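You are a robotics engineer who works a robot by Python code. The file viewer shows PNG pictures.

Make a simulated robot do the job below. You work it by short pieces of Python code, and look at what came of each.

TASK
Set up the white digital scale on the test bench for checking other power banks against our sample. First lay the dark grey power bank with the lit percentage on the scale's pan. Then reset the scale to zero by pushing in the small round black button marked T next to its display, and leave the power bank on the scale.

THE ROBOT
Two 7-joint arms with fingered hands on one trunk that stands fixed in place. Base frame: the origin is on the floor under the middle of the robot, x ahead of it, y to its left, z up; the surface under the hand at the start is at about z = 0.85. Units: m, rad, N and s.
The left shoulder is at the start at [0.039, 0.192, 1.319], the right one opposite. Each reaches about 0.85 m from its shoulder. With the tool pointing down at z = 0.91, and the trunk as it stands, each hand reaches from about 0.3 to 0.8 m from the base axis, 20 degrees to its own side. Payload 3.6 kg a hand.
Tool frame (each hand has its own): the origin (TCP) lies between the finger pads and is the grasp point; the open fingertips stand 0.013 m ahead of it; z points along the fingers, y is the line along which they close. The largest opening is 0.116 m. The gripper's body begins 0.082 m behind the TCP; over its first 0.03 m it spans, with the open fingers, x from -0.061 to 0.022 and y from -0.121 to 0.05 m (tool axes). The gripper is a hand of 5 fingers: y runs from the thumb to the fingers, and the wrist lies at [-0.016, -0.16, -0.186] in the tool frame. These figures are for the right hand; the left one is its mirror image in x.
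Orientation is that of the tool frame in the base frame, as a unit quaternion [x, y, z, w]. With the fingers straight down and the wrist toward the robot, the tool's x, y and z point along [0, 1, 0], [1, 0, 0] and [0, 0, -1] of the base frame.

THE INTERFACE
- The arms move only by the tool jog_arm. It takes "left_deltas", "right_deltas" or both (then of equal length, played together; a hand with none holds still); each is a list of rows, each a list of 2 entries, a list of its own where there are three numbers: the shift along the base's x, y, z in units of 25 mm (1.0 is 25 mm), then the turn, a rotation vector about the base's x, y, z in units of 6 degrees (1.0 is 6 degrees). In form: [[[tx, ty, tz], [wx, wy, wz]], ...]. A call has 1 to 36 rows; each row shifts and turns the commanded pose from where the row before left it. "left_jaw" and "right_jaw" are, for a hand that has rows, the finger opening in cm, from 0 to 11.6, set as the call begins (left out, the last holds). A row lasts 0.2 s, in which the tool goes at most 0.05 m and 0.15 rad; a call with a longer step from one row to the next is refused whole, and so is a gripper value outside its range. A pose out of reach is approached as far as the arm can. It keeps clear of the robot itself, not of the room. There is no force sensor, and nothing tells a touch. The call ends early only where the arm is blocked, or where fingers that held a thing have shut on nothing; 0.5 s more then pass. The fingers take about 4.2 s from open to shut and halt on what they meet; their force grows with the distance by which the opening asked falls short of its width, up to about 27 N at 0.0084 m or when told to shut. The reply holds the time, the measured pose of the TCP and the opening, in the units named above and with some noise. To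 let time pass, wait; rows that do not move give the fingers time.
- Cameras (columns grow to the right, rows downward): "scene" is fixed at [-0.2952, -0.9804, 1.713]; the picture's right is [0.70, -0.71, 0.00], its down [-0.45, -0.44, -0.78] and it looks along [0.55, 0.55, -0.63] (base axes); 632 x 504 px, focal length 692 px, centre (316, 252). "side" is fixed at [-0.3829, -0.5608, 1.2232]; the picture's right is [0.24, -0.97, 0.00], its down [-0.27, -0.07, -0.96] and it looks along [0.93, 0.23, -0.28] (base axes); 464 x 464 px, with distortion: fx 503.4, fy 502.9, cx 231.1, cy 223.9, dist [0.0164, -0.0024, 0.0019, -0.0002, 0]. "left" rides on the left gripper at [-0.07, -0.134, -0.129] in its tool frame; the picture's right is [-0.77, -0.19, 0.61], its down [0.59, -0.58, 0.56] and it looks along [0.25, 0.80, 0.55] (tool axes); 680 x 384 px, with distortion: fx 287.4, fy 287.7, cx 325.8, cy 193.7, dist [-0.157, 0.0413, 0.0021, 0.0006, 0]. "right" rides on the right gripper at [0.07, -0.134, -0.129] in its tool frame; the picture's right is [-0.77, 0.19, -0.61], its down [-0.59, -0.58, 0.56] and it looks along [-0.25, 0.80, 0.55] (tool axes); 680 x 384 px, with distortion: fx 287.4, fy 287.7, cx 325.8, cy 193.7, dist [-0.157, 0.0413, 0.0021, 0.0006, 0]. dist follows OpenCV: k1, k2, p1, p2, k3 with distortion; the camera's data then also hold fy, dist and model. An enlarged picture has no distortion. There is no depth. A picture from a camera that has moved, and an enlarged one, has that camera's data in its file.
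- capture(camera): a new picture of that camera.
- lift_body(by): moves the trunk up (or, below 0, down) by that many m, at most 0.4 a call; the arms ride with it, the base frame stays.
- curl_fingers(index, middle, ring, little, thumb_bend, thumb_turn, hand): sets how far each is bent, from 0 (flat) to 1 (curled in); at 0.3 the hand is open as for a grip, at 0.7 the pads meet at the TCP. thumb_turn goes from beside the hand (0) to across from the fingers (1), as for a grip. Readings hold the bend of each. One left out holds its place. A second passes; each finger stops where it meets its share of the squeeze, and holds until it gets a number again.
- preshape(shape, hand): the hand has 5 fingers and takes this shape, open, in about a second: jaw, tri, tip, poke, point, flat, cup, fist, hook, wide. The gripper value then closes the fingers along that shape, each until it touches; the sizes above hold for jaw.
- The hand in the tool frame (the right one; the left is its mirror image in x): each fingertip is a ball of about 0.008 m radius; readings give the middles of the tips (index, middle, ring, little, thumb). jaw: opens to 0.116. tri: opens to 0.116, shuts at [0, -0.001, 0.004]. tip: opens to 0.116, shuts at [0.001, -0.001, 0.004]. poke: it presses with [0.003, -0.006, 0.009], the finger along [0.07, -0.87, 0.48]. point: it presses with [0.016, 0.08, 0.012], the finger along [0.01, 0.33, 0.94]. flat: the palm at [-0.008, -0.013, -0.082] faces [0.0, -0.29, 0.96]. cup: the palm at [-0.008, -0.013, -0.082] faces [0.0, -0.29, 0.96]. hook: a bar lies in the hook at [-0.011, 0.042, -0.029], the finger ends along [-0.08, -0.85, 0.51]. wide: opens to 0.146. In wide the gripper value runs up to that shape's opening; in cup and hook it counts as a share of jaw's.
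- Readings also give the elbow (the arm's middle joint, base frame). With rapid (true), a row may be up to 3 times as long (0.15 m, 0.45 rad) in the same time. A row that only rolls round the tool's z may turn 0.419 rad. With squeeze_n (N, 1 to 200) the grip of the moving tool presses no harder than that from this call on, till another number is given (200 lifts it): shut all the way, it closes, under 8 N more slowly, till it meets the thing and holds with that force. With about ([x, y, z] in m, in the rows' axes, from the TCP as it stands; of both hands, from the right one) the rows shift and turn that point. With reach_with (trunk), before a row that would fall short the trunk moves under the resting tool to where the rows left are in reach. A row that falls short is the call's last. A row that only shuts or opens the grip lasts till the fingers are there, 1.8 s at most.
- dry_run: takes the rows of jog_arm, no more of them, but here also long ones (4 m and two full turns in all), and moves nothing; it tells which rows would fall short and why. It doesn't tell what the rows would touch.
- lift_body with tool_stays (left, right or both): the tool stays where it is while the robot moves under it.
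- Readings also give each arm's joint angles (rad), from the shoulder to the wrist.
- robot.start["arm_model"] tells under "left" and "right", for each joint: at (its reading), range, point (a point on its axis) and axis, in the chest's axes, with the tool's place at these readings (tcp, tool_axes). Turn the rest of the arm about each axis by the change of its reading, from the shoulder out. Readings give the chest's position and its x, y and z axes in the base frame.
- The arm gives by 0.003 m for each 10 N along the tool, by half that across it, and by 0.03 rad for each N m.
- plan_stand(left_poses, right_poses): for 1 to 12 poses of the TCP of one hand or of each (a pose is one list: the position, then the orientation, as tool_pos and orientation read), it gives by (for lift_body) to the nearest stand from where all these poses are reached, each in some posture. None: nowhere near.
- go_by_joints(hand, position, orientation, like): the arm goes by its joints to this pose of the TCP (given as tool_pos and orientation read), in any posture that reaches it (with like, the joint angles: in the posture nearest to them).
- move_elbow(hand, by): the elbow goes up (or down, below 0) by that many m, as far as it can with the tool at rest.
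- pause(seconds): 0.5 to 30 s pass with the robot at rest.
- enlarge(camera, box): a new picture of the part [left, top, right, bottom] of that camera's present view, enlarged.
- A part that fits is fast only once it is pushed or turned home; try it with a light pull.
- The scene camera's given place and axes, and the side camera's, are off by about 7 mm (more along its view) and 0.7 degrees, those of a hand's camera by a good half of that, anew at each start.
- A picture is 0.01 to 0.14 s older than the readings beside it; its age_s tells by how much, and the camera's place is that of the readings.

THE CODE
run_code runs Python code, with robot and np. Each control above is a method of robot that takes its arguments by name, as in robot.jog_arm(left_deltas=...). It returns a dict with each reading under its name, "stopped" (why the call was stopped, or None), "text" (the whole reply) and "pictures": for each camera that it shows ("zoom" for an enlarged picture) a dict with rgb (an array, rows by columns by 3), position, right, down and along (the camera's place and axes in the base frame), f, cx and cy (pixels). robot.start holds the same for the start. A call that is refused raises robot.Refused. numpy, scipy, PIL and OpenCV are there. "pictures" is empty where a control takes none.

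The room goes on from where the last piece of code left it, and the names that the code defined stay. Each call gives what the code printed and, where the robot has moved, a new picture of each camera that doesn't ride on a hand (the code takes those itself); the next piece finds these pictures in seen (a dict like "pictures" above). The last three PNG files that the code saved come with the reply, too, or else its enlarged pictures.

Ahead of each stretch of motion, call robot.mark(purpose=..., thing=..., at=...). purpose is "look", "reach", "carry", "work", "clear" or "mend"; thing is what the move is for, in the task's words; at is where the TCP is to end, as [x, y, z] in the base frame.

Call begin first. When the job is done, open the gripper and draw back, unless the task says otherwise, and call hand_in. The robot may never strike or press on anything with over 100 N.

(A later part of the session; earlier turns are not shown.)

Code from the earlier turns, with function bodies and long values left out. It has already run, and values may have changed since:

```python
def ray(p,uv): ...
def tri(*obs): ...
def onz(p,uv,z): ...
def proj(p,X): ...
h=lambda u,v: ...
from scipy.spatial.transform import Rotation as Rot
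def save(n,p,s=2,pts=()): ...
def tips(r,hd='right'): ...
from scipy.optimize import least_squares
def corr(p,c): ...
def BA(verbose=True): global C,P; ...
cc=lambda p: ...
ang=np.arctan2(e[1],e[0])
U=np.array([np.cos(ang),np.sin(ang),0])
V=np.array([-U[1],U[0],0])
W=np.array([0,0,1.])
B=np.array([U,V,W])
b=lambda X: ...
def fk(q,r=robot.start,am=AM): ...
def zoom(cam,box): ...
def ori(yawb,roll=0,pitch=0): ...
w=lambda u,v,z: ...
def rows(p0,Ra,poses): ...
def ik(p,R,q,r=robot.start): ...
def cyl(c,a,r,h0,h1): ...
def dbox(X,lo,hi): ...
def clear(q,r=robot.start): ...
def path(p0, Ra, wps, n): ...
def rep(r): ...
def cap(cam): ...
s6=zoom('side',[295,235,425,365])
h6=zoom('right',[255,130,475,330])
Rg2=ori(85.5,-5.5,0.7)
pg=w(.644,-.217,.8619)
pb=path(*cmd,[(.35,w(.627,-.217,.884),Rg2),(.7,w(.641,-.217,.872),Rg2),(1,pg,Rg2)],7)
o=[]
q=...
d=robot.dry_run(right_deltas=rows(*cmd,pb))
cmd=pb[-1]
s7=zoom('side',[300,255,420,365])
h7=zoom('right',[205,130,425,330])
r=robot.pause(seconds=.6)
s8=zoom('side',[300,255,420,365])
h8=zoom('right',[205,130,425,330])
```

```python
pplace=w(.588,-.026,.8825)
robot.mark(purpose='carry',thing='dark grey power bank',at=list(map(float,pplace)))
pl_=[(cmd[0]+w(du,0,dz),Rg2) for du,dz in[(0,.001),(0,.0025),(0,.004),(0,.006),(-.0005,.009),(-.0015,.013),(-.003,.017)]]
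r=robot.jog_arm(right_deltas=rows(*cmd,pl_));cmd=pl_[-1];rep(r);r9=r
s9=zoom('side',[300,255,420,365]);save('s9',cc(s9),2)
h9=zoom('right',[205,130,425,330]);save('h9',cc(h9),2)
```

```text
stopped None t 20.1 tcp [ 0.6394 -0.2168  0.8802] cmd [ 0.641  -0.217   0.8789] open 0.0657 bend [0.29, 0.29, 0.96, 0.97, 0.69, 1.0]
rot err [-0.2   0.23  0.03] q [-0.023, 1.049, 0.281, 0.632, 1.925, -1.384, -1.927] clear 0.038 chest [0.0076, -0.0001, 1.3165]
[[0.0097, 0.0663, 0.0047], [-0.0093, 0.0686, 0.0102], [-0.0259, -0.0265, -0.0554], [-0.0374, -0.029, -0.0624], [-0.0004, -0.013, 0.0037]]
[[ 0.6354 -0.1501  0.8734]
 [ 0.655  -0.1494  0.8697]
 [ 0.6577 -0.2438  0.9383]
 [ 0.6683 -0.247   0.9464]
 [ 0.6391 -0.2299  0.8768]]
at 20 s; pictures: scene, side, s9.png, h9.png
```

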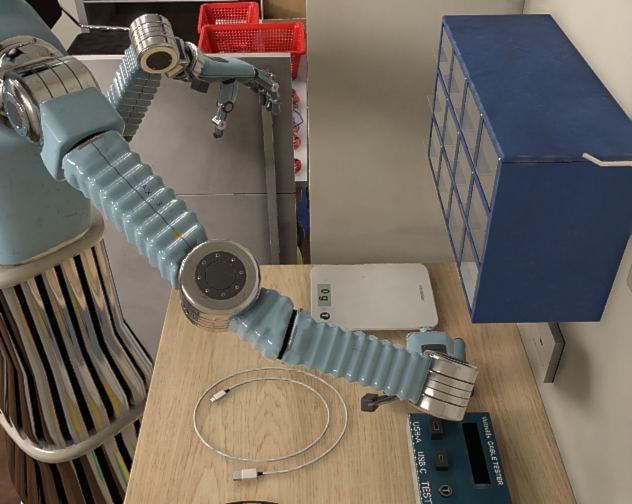

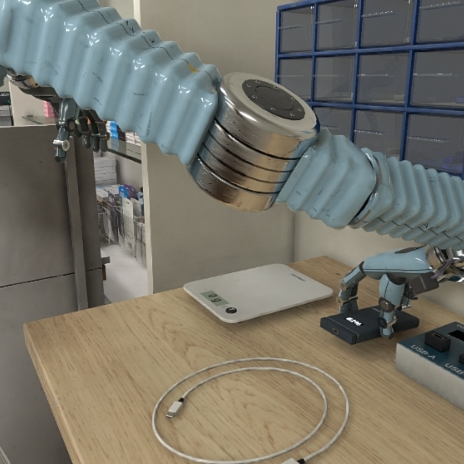

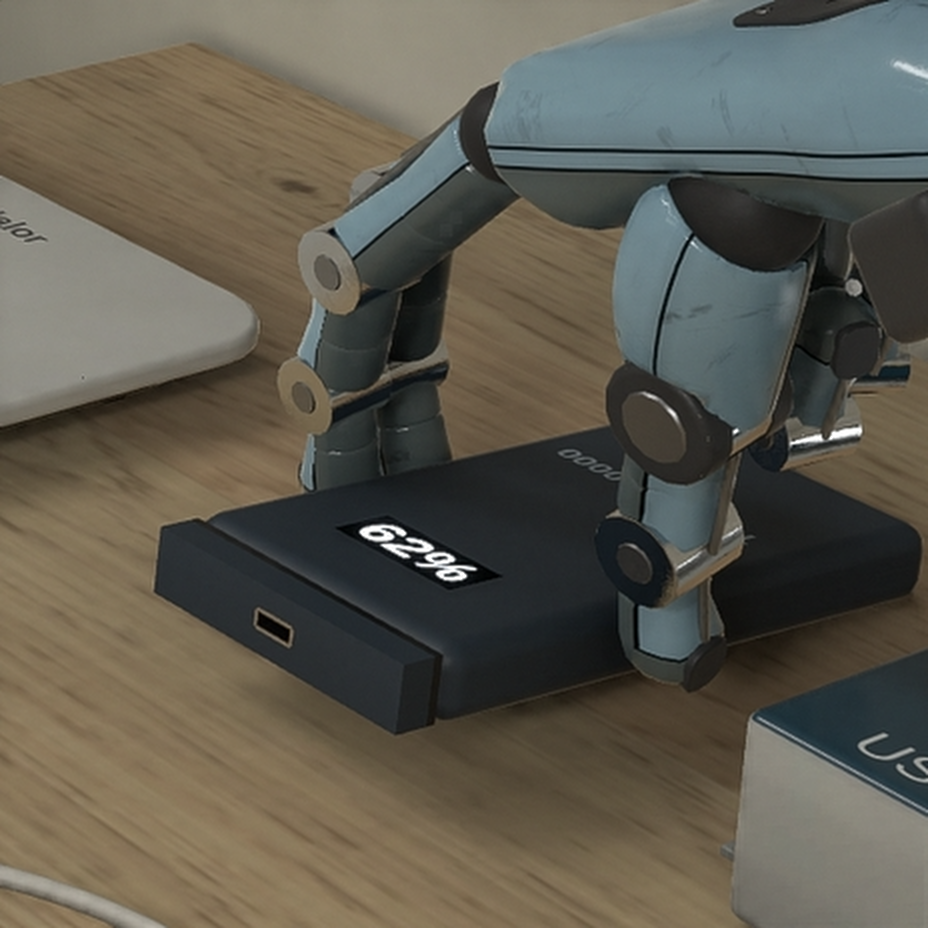

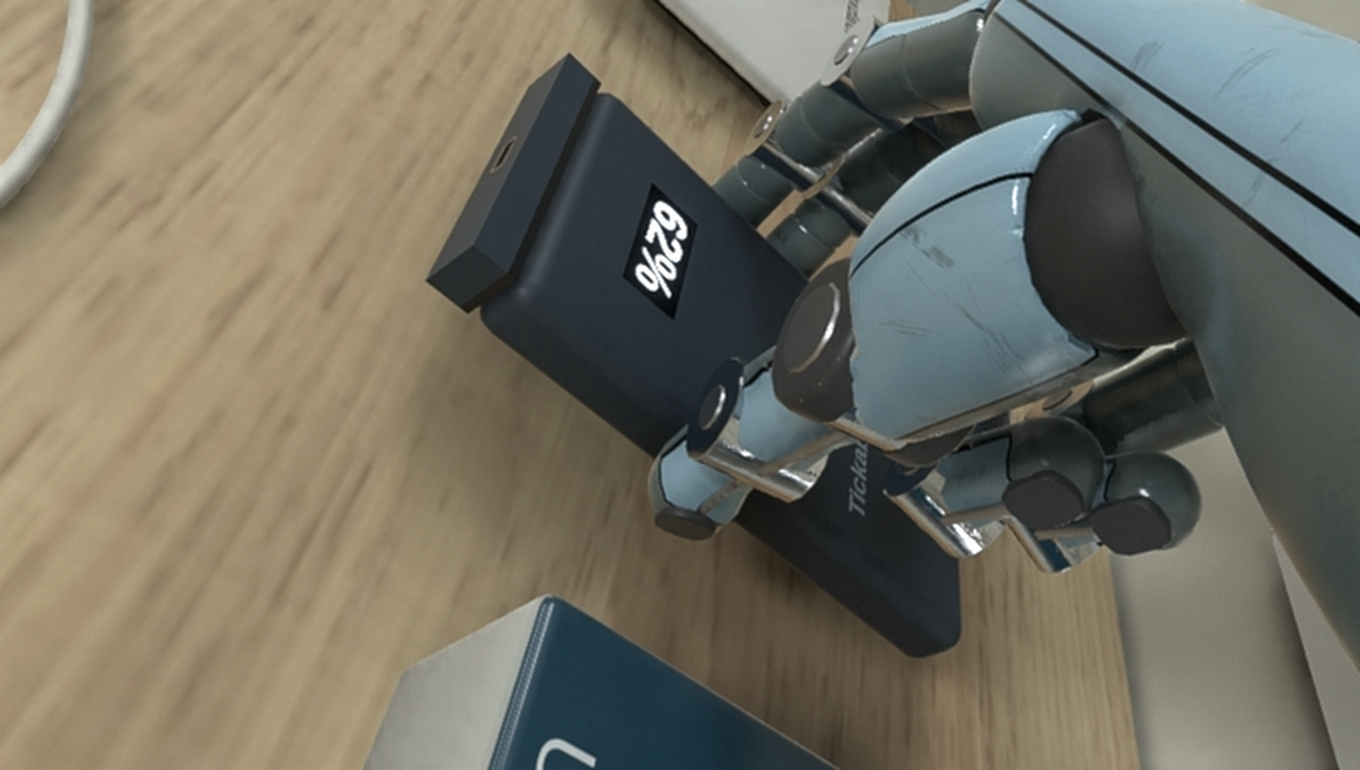

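```python
keys=['capFar','capNear','capNearB','p1','p2','p3','p4']
c0=w(.670,-.1726,.8588);Rb0=Rot.from_rotvec([0,0,ang+np.radians(-.55)]).as_matrix()
Mo={k:Rb0.T@(P[k]-c0) for k in keys}
print({k:v.round(4) for k,v in Mo.items()})
box=np.array([[x,y,z] for x in(-.07,.068) for y in(-.031,.031) for z in(-.0077,)])
def fitpose(obs,x0):
    def f(x):
        R=B.T@Rot.from_rotvec(x[3:]).as_matrix();o=[]
        for p,uvs in obs:
            p=cc(p)
            for k,u in zip(keys,uvs):
                if u:
                    X=R@Mo[k]+B.T@x[:3];o+=list((proj(p,X)-h(*u))/p['f']*((X-p['position'])@p['along']))
        return np.array(o)*1000
    s=least_squares(f,np.r_[x0,0,0,0]);x=s.x
    print('centre',x[:3].round(4),'rot deg (u,v,z)',np.degrees(x[3:]).round(1),'rms mm',np.sqrt(np.mean(s.fun**2)).round(2))
    print('bottom corners',(Rot.from_rotvec(x[3:]).apply(box)+x[:3]).round(4));return x
x9=fitpose([(s9,[(160,526),(404,664),(395,735),(336,528),(387,515),(501,576),(448,590)]),(h9,[(569,53),(474,245),(426,281),(653,184),(697,229),(672,318),(623,274)])],[.65,-.185,.87])
def outline(x):
    pts=[[a,c,d] for a in(-.07,.0685) for c in(-.0315,.0315) for d in(-.0066,.0066)]
    return (Rot.from_rotvec(x[3:]).apply(pts)+x[:3])@B
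save('s9',cc(s9),2,outline(x9));save('h9',cc(h9),2,outline(x9))
```

```text
{'capFar': array([-0.0699,  0.0322,  0.0056]), 'capNear': array([-0.0697, -0.0321,  0.0057]), 'capNearB': array([-0.0695, -0.032 , -0.0075]), 'p1': array([-0.0415,  0.0154,  0.0076]), 'p2': array([-0.0279,  0.0152,  0.0076]), 'p3': array([-0.0278, -0.0143,  0.0075]), 'p4': array([-0.0417, -0.0147,  0.0076])}
centre [ 0.6499 -0.1898  0.8707] rot deg (u,v,z) [-0.8  4.8  0.1] rms mm 0.41
bottom corners [[ 0.5796 -0.2209  0.8694]
 [ 0.5795 -0.1589  0.8685]
 [ 0.7171 -0.2209  0.8578]
 [ 0.717  -0.1589  0.8569]]
at 20 s; pictures: s9.png, h9.png
```

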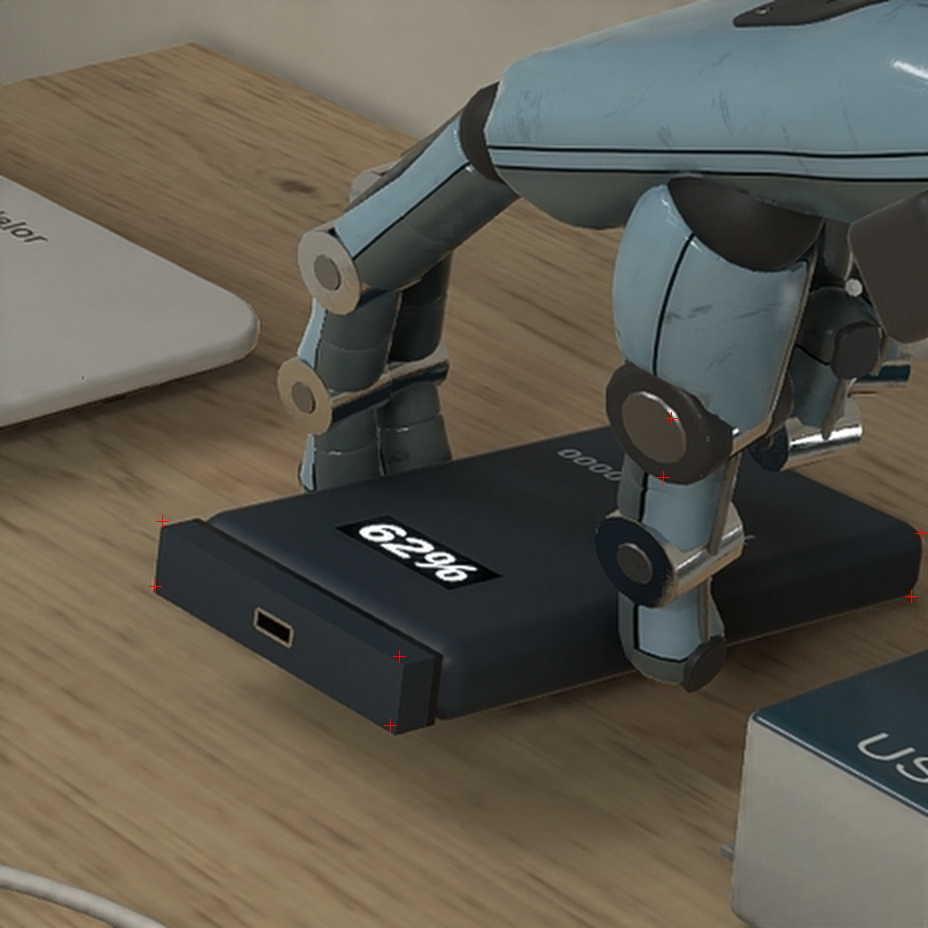

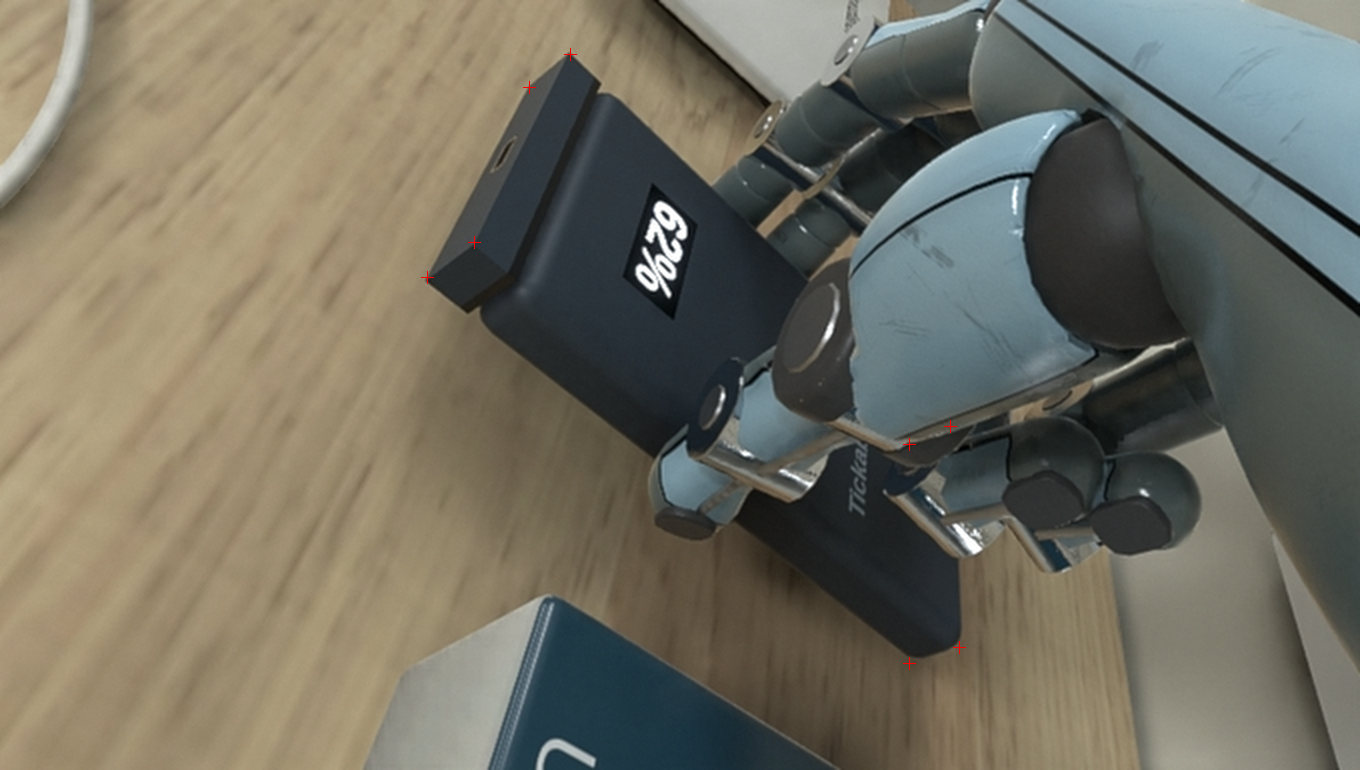

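```python
Rp=Rot.from_rotvec(V*np.radians(-4.8)+U*np.radians(.6)).as_matrix()@Rg2
Rm=Rot.from_rotvec(V*np.radians(-4.2)).as_matrix()@Rg2
pc=path(*cmd,[(.3,w(.612,-.185,.899),Rm),(.65,w(.591,-.095,.903),Rp),(1,w(.587,-.021,.893),Rp)],13)
q=np.array(r['right_joint angles']);o=[]
for p,R in pc:
    q=ik(p,R,q,r);o.append(float(clear(q,r)))
print(o,q.round(2));assert min(o)>.02
d=robot.dry_run(right_deltas=rows(*cmd,pc));print(d['text']);assert d['text'].startswith('every row')
r=robot.jog_arm(right_deltas=rows(*cmd,pc));cmd=pc[-1];rep(r);r10=r
s10=zoom('side',[195,230,335,340]);save('s10',cc(s10),2)
h10=zoom('right',[205,130,425,330]);save('h10',cc(h10),2)
```

```text
[0.039, 0.039, 0.04, 0.041, 0.046, 0.052, 0.058, 0.061, 0.063, 0.065, 0.067, 0.068, 0.069] [-0.21  0.94  0.14  1.53  1.69 -0.86 -1.29]
every row is in reach
right fingertips at the last pose, as now bent (base frame): [[0.446, -0.377, 0.888], [0.46, -0.391, 0.886], [0.392, -0.457, 0.953], [0.395, -0.466, 0.962], [0.392, -0.437, 0.89]]
stopped None t 23.1 tcp [ 0.5866 -0.0219  0.893 ] cmd [ 0.587 -0.021  0.893] open 0.0657 bend [0.29, 0.29, 0.96, 0.97, 0.69, 1.0]
rot err [-0.14  0.19 -0.2 ] q [-0.223, 0.96, 0.119, 1.543, 1.703, -0.838, -1.278] clear 0.07 chest [0.008, 0.0001, 1.3161]
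[[0.0097, 0.0663, 0.0047], [-0.0093, 0.0686, 0.0102], [-0.0259, -0.0265, -0.0554], [-0.0374, -0.029, -0.0624], [-0.0004, -0.013, 0.0037]]
[[ 0.5835  0.0449  0.8867]
 [ 0.6033  0.0456  0.8847]
 [ 0.6    -0.0496  0.9521]
 [ 0.6099 -0.053   0.961 ]
 [ 0.5866 -0.0349  0.8894]]
at 23 s; pictures: scene, side, s10.png, h10.png
```

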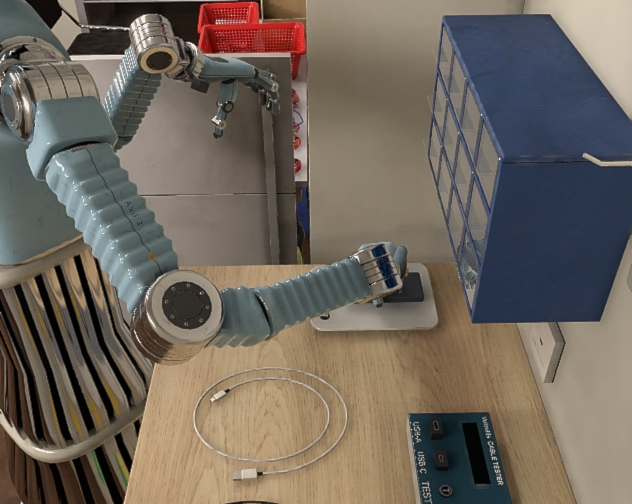

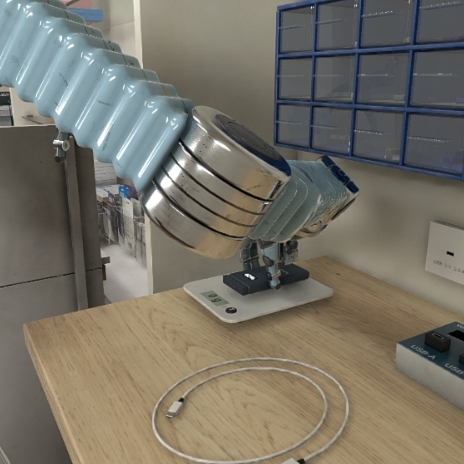

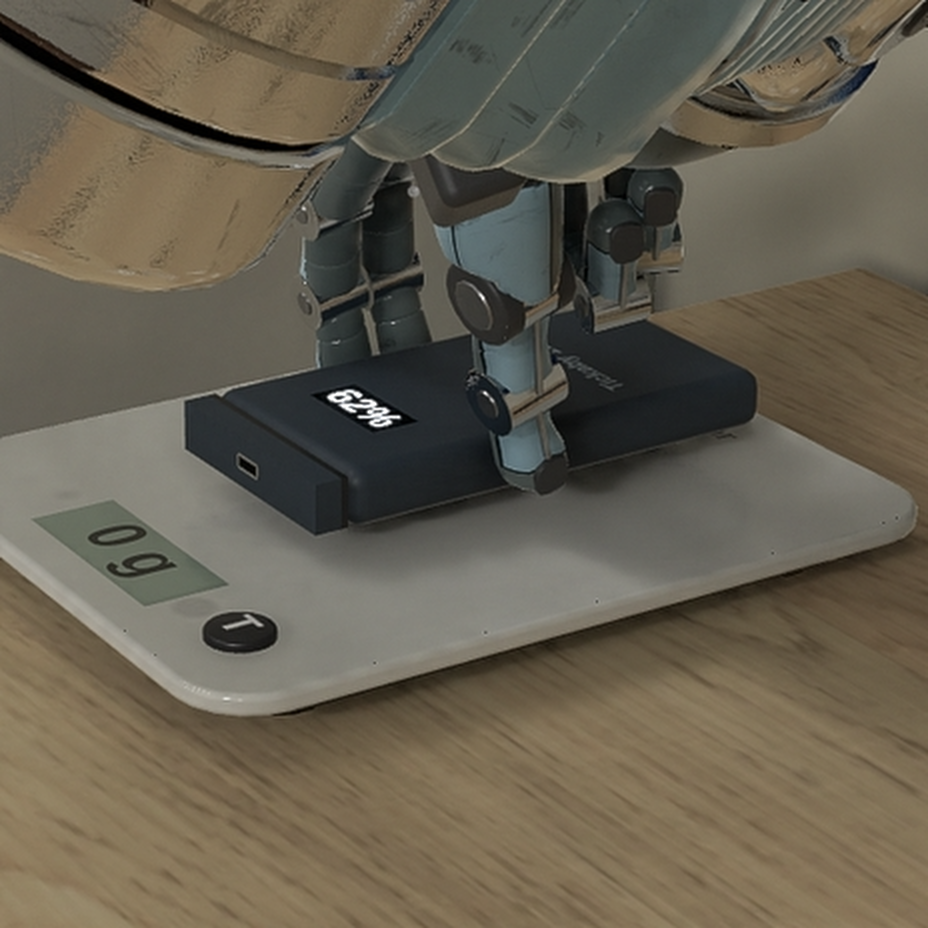

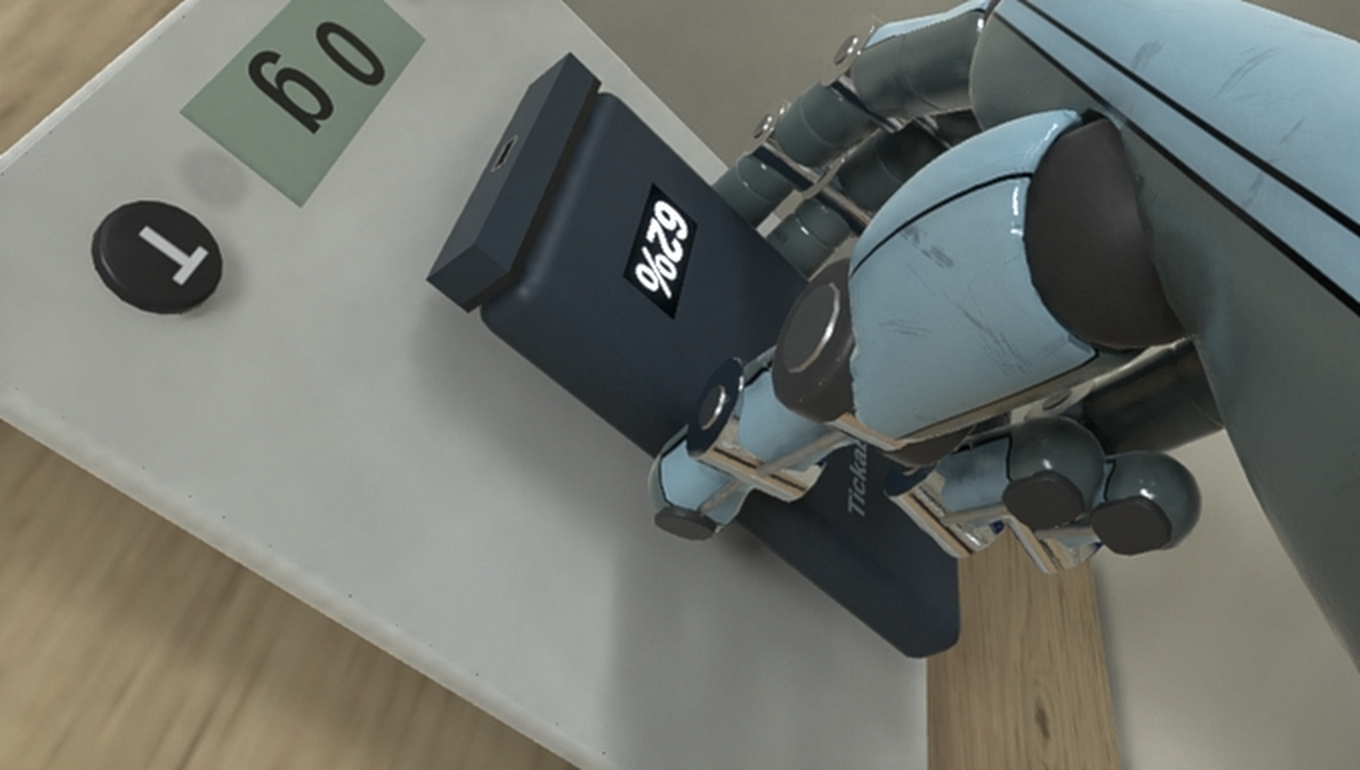

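```python
x10=fitpose([(s10,[(185,401),(316,486),(315,535),(310,394),(351,385),(417,422),(376,432)]),(h10,[(570,52),(474,244),(426,280),(653,184),(697,229),(672,318),(623,274)])],[.6,0,.88])
for k,u in (('dB',(426,40)),('dC',(301,207)),('dD',(180,112)),('T',(163,251))):print(k,b(onz(cc(h10),h(*u),P[k][2])),b(P[k]))
pd=path(*cmd,[(1,cmd[0]+w(0,0,-.0088),Rp)],5)
r=robot.jog_arm(right_deltas=rows(*cmd,pd));cmd=pd[-1];rep(r)
s11=zoom('side',[195,230,335,340]);save('s11',cc(s11),2)
h11=zoom('right',[205,110,425,330]);save('h11',cc(h11),2)
```

```text
centre [0.5957 0.0024 0.8867] rot deg (u,v,z) [-0.5  0.7 -0.1] rms mm 0.47
bottom corners [[ 0.5255 -0.0285  0.8801]
 [ 0.5256  0.0335  0.8795]
 [ 0.6635 -0.0288  0.8785]
 [ 0.6636  0.0332  0.878 ]]
dB [0.5056 0.0376 0.8678] [0.507  0.0388 0.8678]
dC [ 0.5051 -0.0217  0.8678] [ 0.5067 -0.0209  0.8678]
dD [ 0.4816 -0.0217  0.868 ] [ 0.483  -0.0211  0.868 ]
T [ 0.4929 -0.0471  0.8701] [ 0.4945 -0.0465  0.8701]
stopped None t 24.7 tcp [ 0.5864 -0.0207  0.8846] cmd [ 0.587  -0.021   0.8842] open 0.0657 bend [0.29, 0.29, 0.96, 0.97, 0.69, 1.0]
rot err [-0.14  0.19 -0.2 ] q [-0.215, 0.944, 0.112, 1.52, 1.703, -0.836, -1.3] clear 0.075 chest [0.0079, -0.0, 1.3161]
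[[0.0097, 0.0663, 0.0047], [-0.0093, 0.0686, 0.0102], [-0.0259, -0.0265, -0.0554], [-0.0374, -0.029, -0.0624], [-0.0004, -0.013, 0.0037]]
[[ 0.5833  0.0461  0.8783]
 [ 0.6031  0.0468  0.8763]
 [ 0.5998 -0.0484  0.9437]
 [ 0.6096 -0.0518  0.9526]
 [ 0.5864 -0.0337  0.881 ]]
at 25 s; pictures: scene, side, s11.png, h11.png
```

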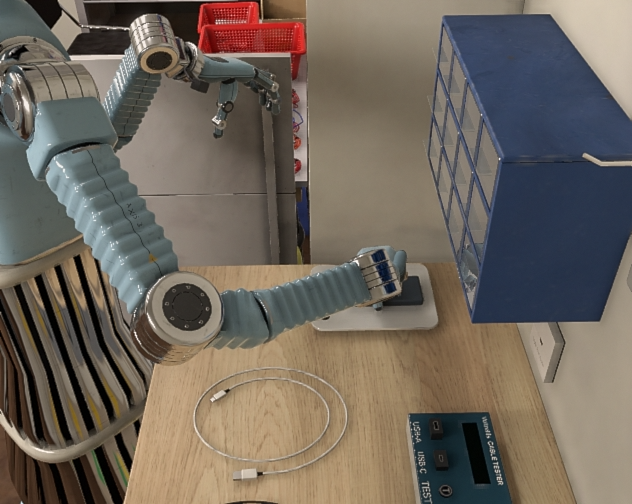

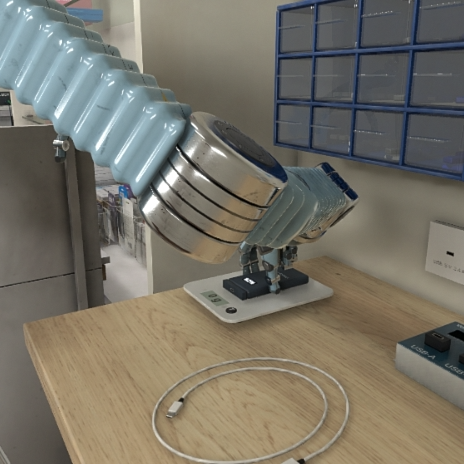

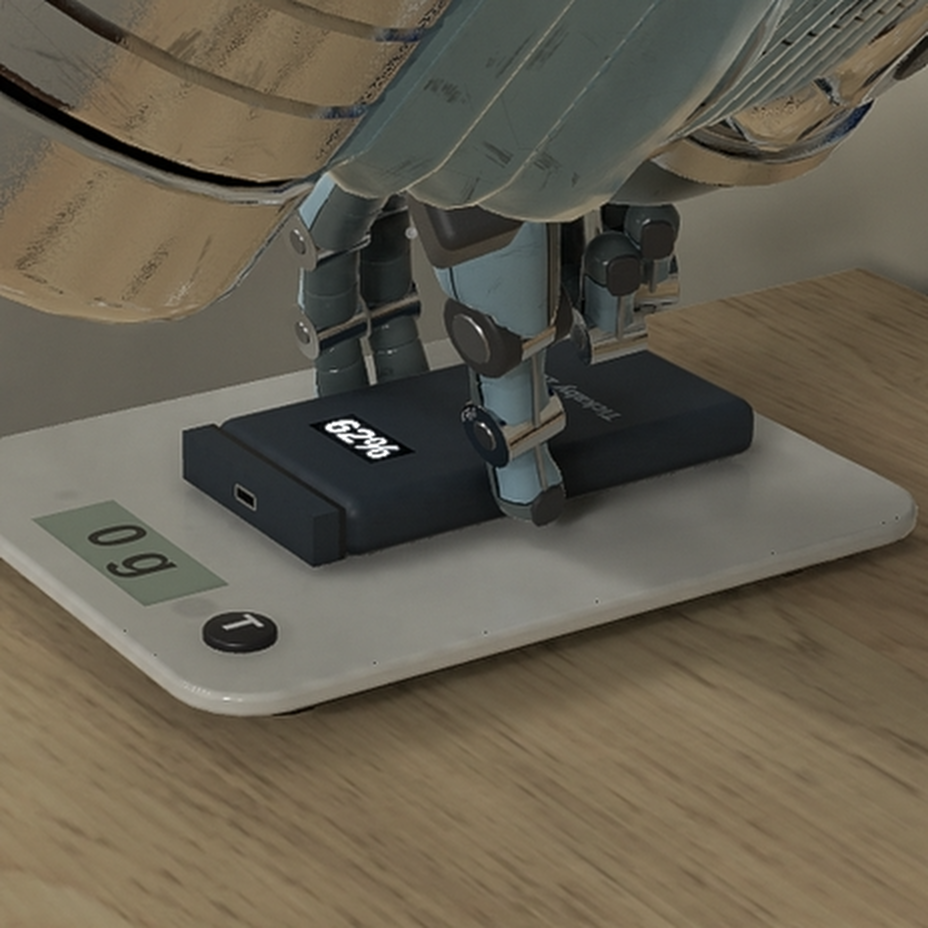

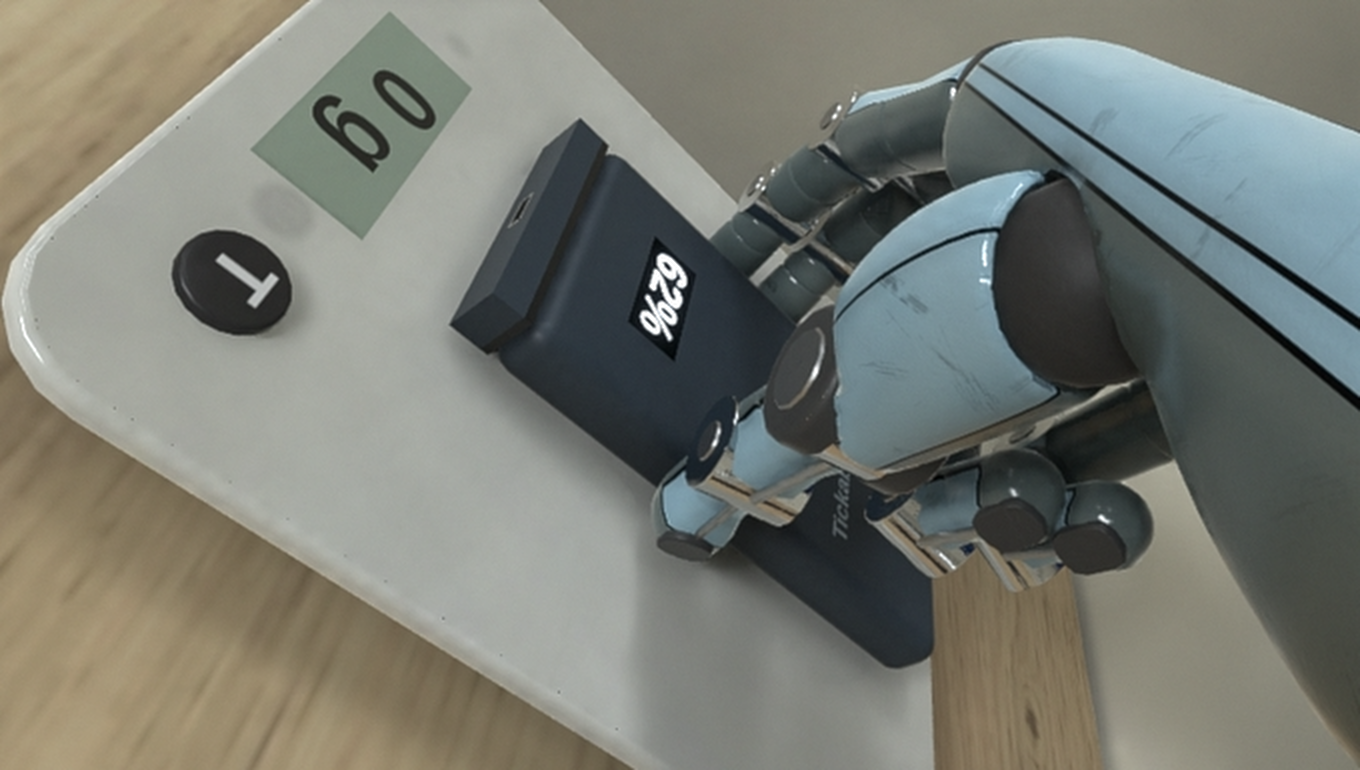

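```python
pd=path(*cmd,[(1,cmd[0]+w(0,0,-.0018),Rp)],2)
r=robot.jog_arm(right_deltas=rows(*cmd,pd));cmd=pd[-1];rep(r)
s11=zoom('side',[195,230,335,340]);save('s11',cc(s11),2)
robot.mark(purpose='clear',thing='dark grey power bank',at=list(map(float,w(.52,-.085,.93))))
r=robot.curl_fingers(index=.2,middle=.21,thumb_bend=.64,hand='right');rep(r)
s12=zoom('side',[195,230,335,340]);save('s12',cc(s12),2)
h12=zoom('right',[205,110,425,330]);save('h12',cc(h12),2)
```

```text
stopped None t 25.3 tcp [ 0.5854 -0.0203  0.8847] cmd [ 0.587  -0.021   0.8824] open 0.0657 bend [0.29, 0.29, 0.96, 0.97, 0.69, 1.0]
rot err [-0.08  0.04 -0.18] q [-0.215, 0.942, 0.11, 1.52, 1.703, -0.836, -1.304] clear 0.076 chest [0.0079, -0.0, 1.3161]
[[0.0097, 0.0663, 0.0047], [-0.0093, 0.0686, 0.0102], [-0.0259, -0.0265, -0.0554], [-0.0374, -0.029, -0.0624], [-0.0004, -0.013, 0.0037]]
[[ 0.5822  0.0465  0.8786]
 [ 0.602   0.0472  0.8766]
 [ 0.5987 -0.0482  0.9437]
 [ 0.6085 -0.0516  0.9527]
 [ 0.5853 -0.0333  0.8811]]
stopped None t 26.4 tcp [ 0.5862 -0.0216  0.8843] cmd [ 0.587  -0.021   0.8824] open 0.0954 bend [0.2, 0.21, 0.96, 0.97, 0.7, 1.0]
rot err [ 0.02 -0.01 -0.17] q [-0.213, 0.939, 0.112, 1.517, 1.705, -0.836, -1.309] clear 0.076 chest [0.0077, 0.0002, 1.3161]
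[[0.0099, 0.0852, -0.0053], [-0.0102, 0.0864, 0.0017], [-0.0259, -0.0265, -0.0554], [-0.0374, -0.029, -0.0624], [-0.0035, -0.0244, 0.0069]]
[[ 0.5826  0.0642  0.8882]
 [ 0.6037  0.0637  0.8849]
 [ 0.5996 -0.0496  0.9433]
 [ 0.6094 -0.053   0.9522]
 [ 0.5888 -0.0463  0.878 ]]
at 26 s; pictures: scene, side, s11.png, s12.png, h12.png
```

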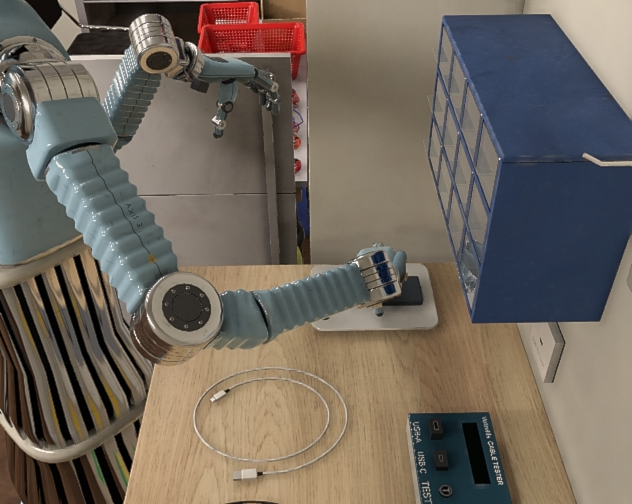

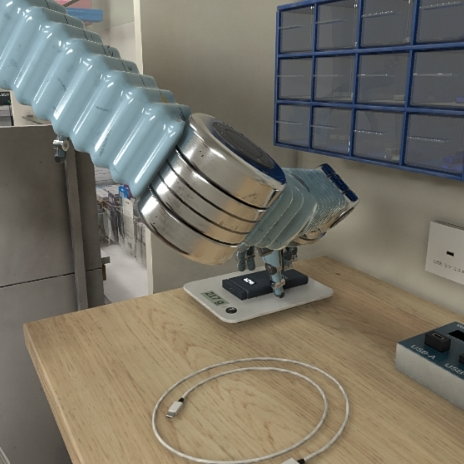

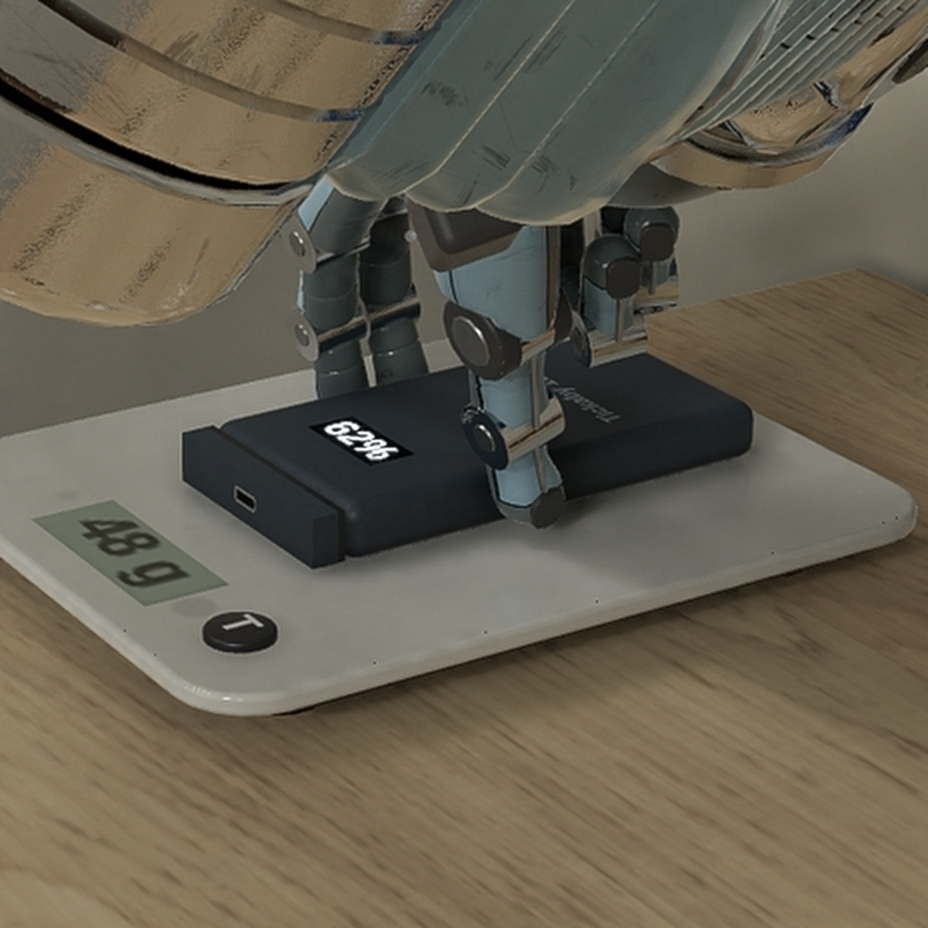

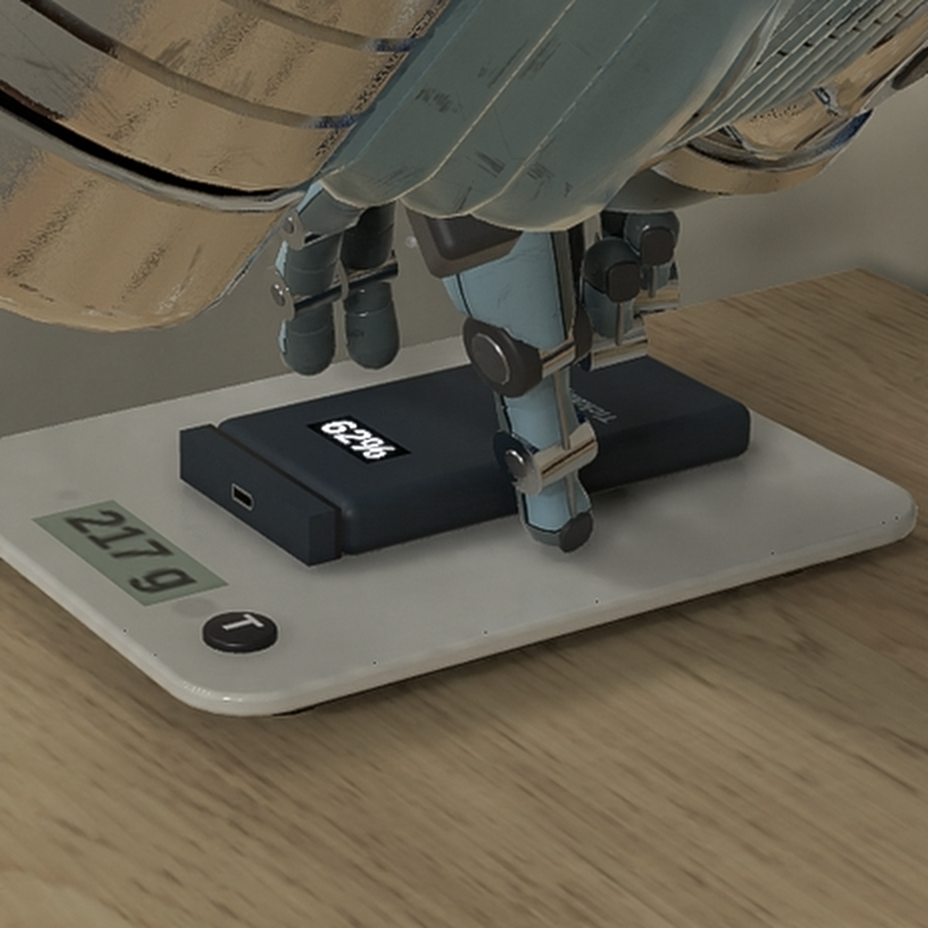

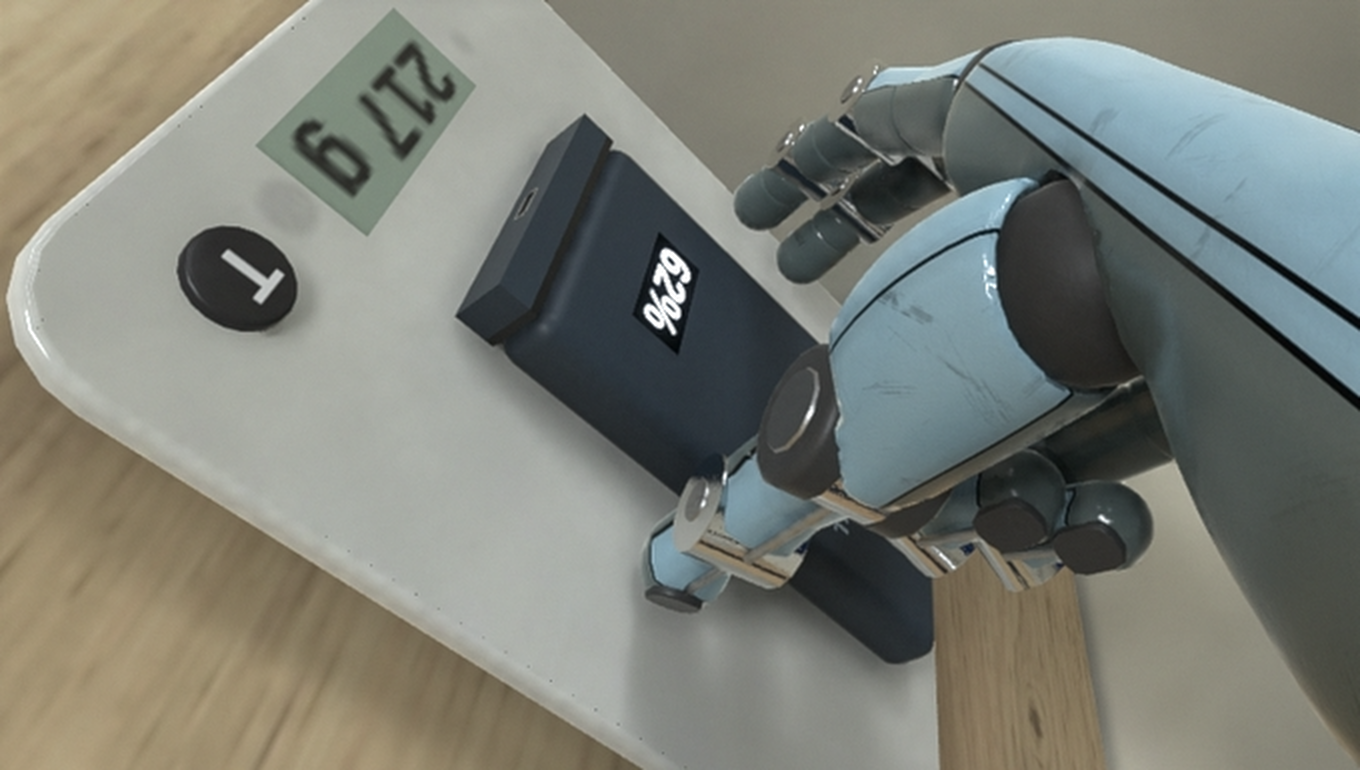

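```python
BT=w(.4935,-.0468,.8708)
Rq=ori(75,0,14);tipT=np.array([.016,.08,.012])
ph=BT+W*.028-Rq@tipT;print(b(ph))
pe=path(*cmd,[(.35,w(.583,-.024,.918),Rp),(.7,w(.535,-.075,.936),ori(80,-5,7)),(1,ph,Rq)],10)
q=np.array(r['right_joint angles']);o=[]
for p,R in pe:
    q=ik(p,R,q,r);o.append(float(clear(q,r)))
    print((( np.array(r['right_fingertips'])[[0,1,4]]@R.T+p)@B.T).round(3).tolist())
print(o,q.round(2),b(fk(q,r)[2][3]));assert min(o)>.02
d=robot.dry_run(right_deltas=rows(*cmd,pe+[(ph-W*.034,Rq)]));print(d['text']);assert d['text'].startswith('every row')
robot.mark(purpose='reach',thing='small round black button marked T',at=list(map(float,ph)))
r=robot.jog_arm(right_deltas=rows(*cmd,pe));cmd=pe[-1];rep(r)
r=robot.preshape(shape='point',hand='right');rep(r);r13=r
s13=zoom('side',[180,240,290,335]);save('s13',cc(s13),2,[tips(r)[0],BT])
h13=zoom('right',[230,120,400,260]);save('h13',cc(h13),2,[tips(r)[0],BT])
c13=zoom('scene',[280,250,440,350]);save('c13',cc(c13),2,[tips(r)[0],BT])
```

```text
[ 0.4896 -0.1231  0.9298]
[[0.583, 0.065, 0.893], [0.604, 0.064, 0.89], [0.59, -0.046, 0.883]]
[[0.582, 0.064, 0.903], [0.604, 0.064, 0.899], [0.589, -0.046, 0.892]]
[[0.581, 0.063, 0.913], [0.602, 0.063, 0.91], [0.588, -0.047, 0.903]]
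[[0.579, 0.061, 0.923], [0.6, 0.061, 0.92], [0.585, -0.049, 0.913]]
[[0.567, 0.047, 0.93], [0.588, 0.045, 0.926], [0.57, -0.064, 0.923]]
[[0.549, 0.022, 0.931], [0.57, 0.02, 0.926], [0.546, -0.089, 0.931]]
[[0.534, 0.002, 0.928], [0.554, -0.002, 0.923], [0.526, -0.109, 0.933]]
[[0.52, -0.016, 0.924], [0.54, -0.02, 0.917], [0.509, -0.126, 0.933]]
[[0.509, -0.03, 0.919], [0.529, -0.035, 0.912], [0.495, -0.139, 0.931]]
[[0.502, -0.039, 0.914], [0.521, -0.045, 0.907], [0.486, -0.149, 0.929]]
[0.071, 0.067, 0.064, 0.064, 0.07, 0.083, 0.097, 0.108, 0.117, 0.123] [-0.73  1.14  0.35  1.93  1.6  -0.83 -0.75] [ 0.2582 -0.4036  1.2341]
every row is in reach
right fingertips at the last pose, as now bent (base frame): [[0.327, -0.381, 0.881], [0.337, -0.398, 0.874], [0.263, -0.46, 0.957], [0.267, -0.47, 0.964], [0.239, -0.447, 0.896]]
stopped None t 28.8 tcp [ 0.4879 -0.1252  0.9314] cmd [ 0.4896 -0.1231  0.9298] open 0.099 bend [0.2, 0.21, 0.96, 0.97, 0.36, 1.0]
rot err [-0.31 -0.02  0.29] q [-0.742, 1.138, 0.363, 1.944, 1.595, -0.829, -0.752] clear 0.126 chest [0.0075, 0.0002, 1.3165]
[[0.0098, 0.0839, -0.0032], [-0.0102, 0.0872, 0.0011], [-0.0259, -0.0265, -0.0554], [-0.0374, -0.029, -0.0624], [-0.0032, -0.0288, 0.0076]]
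[[ 0.4993 -0.0433  0.914 ]
 [ 0.5192 -0.0463  0.9091]
 [ 0.5095 -0.1435  0.9917]
 [ 0.5204 -0.1471  0.9992]
 [ 0.4834 -0.1548  0.9311]]
stopped None t 30.4 tcp [ 0.4881 -0.1252  0.9315] cmd [ 0.4896 -0.1231  0.9298] open 0.1076 bend [0.23, 0.98, 0.98, 0.96, 1.0, 0.83]
rot err [-0.35  0.13  0.29] q [-0.742, 1.14, 0.361, 1.944, 1.595, -0.831, -0.752] clear 0.126 chest [0.0076, 0.0001, 1.3165]
[[0.0158, 0.0797, 0.003], [-0.0115, -0.0274, -0.0503], [-0.0256, -0.0306, -0.0569], [-0.037, -0.0317, -0.0594], [0.0207, 0.0326, -0.0385]]
[[ 0.4924 -0.0472  0.9088]
 [ 0.4954 -0.1417  0.9871]
 [ 0.5087 -0.1467  0.9943]
 [ 0.5196 -0.1501  0.997 ]
 [ 0.4784 -0.0802  0.9607]]
at 30 s; pictures: scene, side, s13.png, h13.png, c13.png
```

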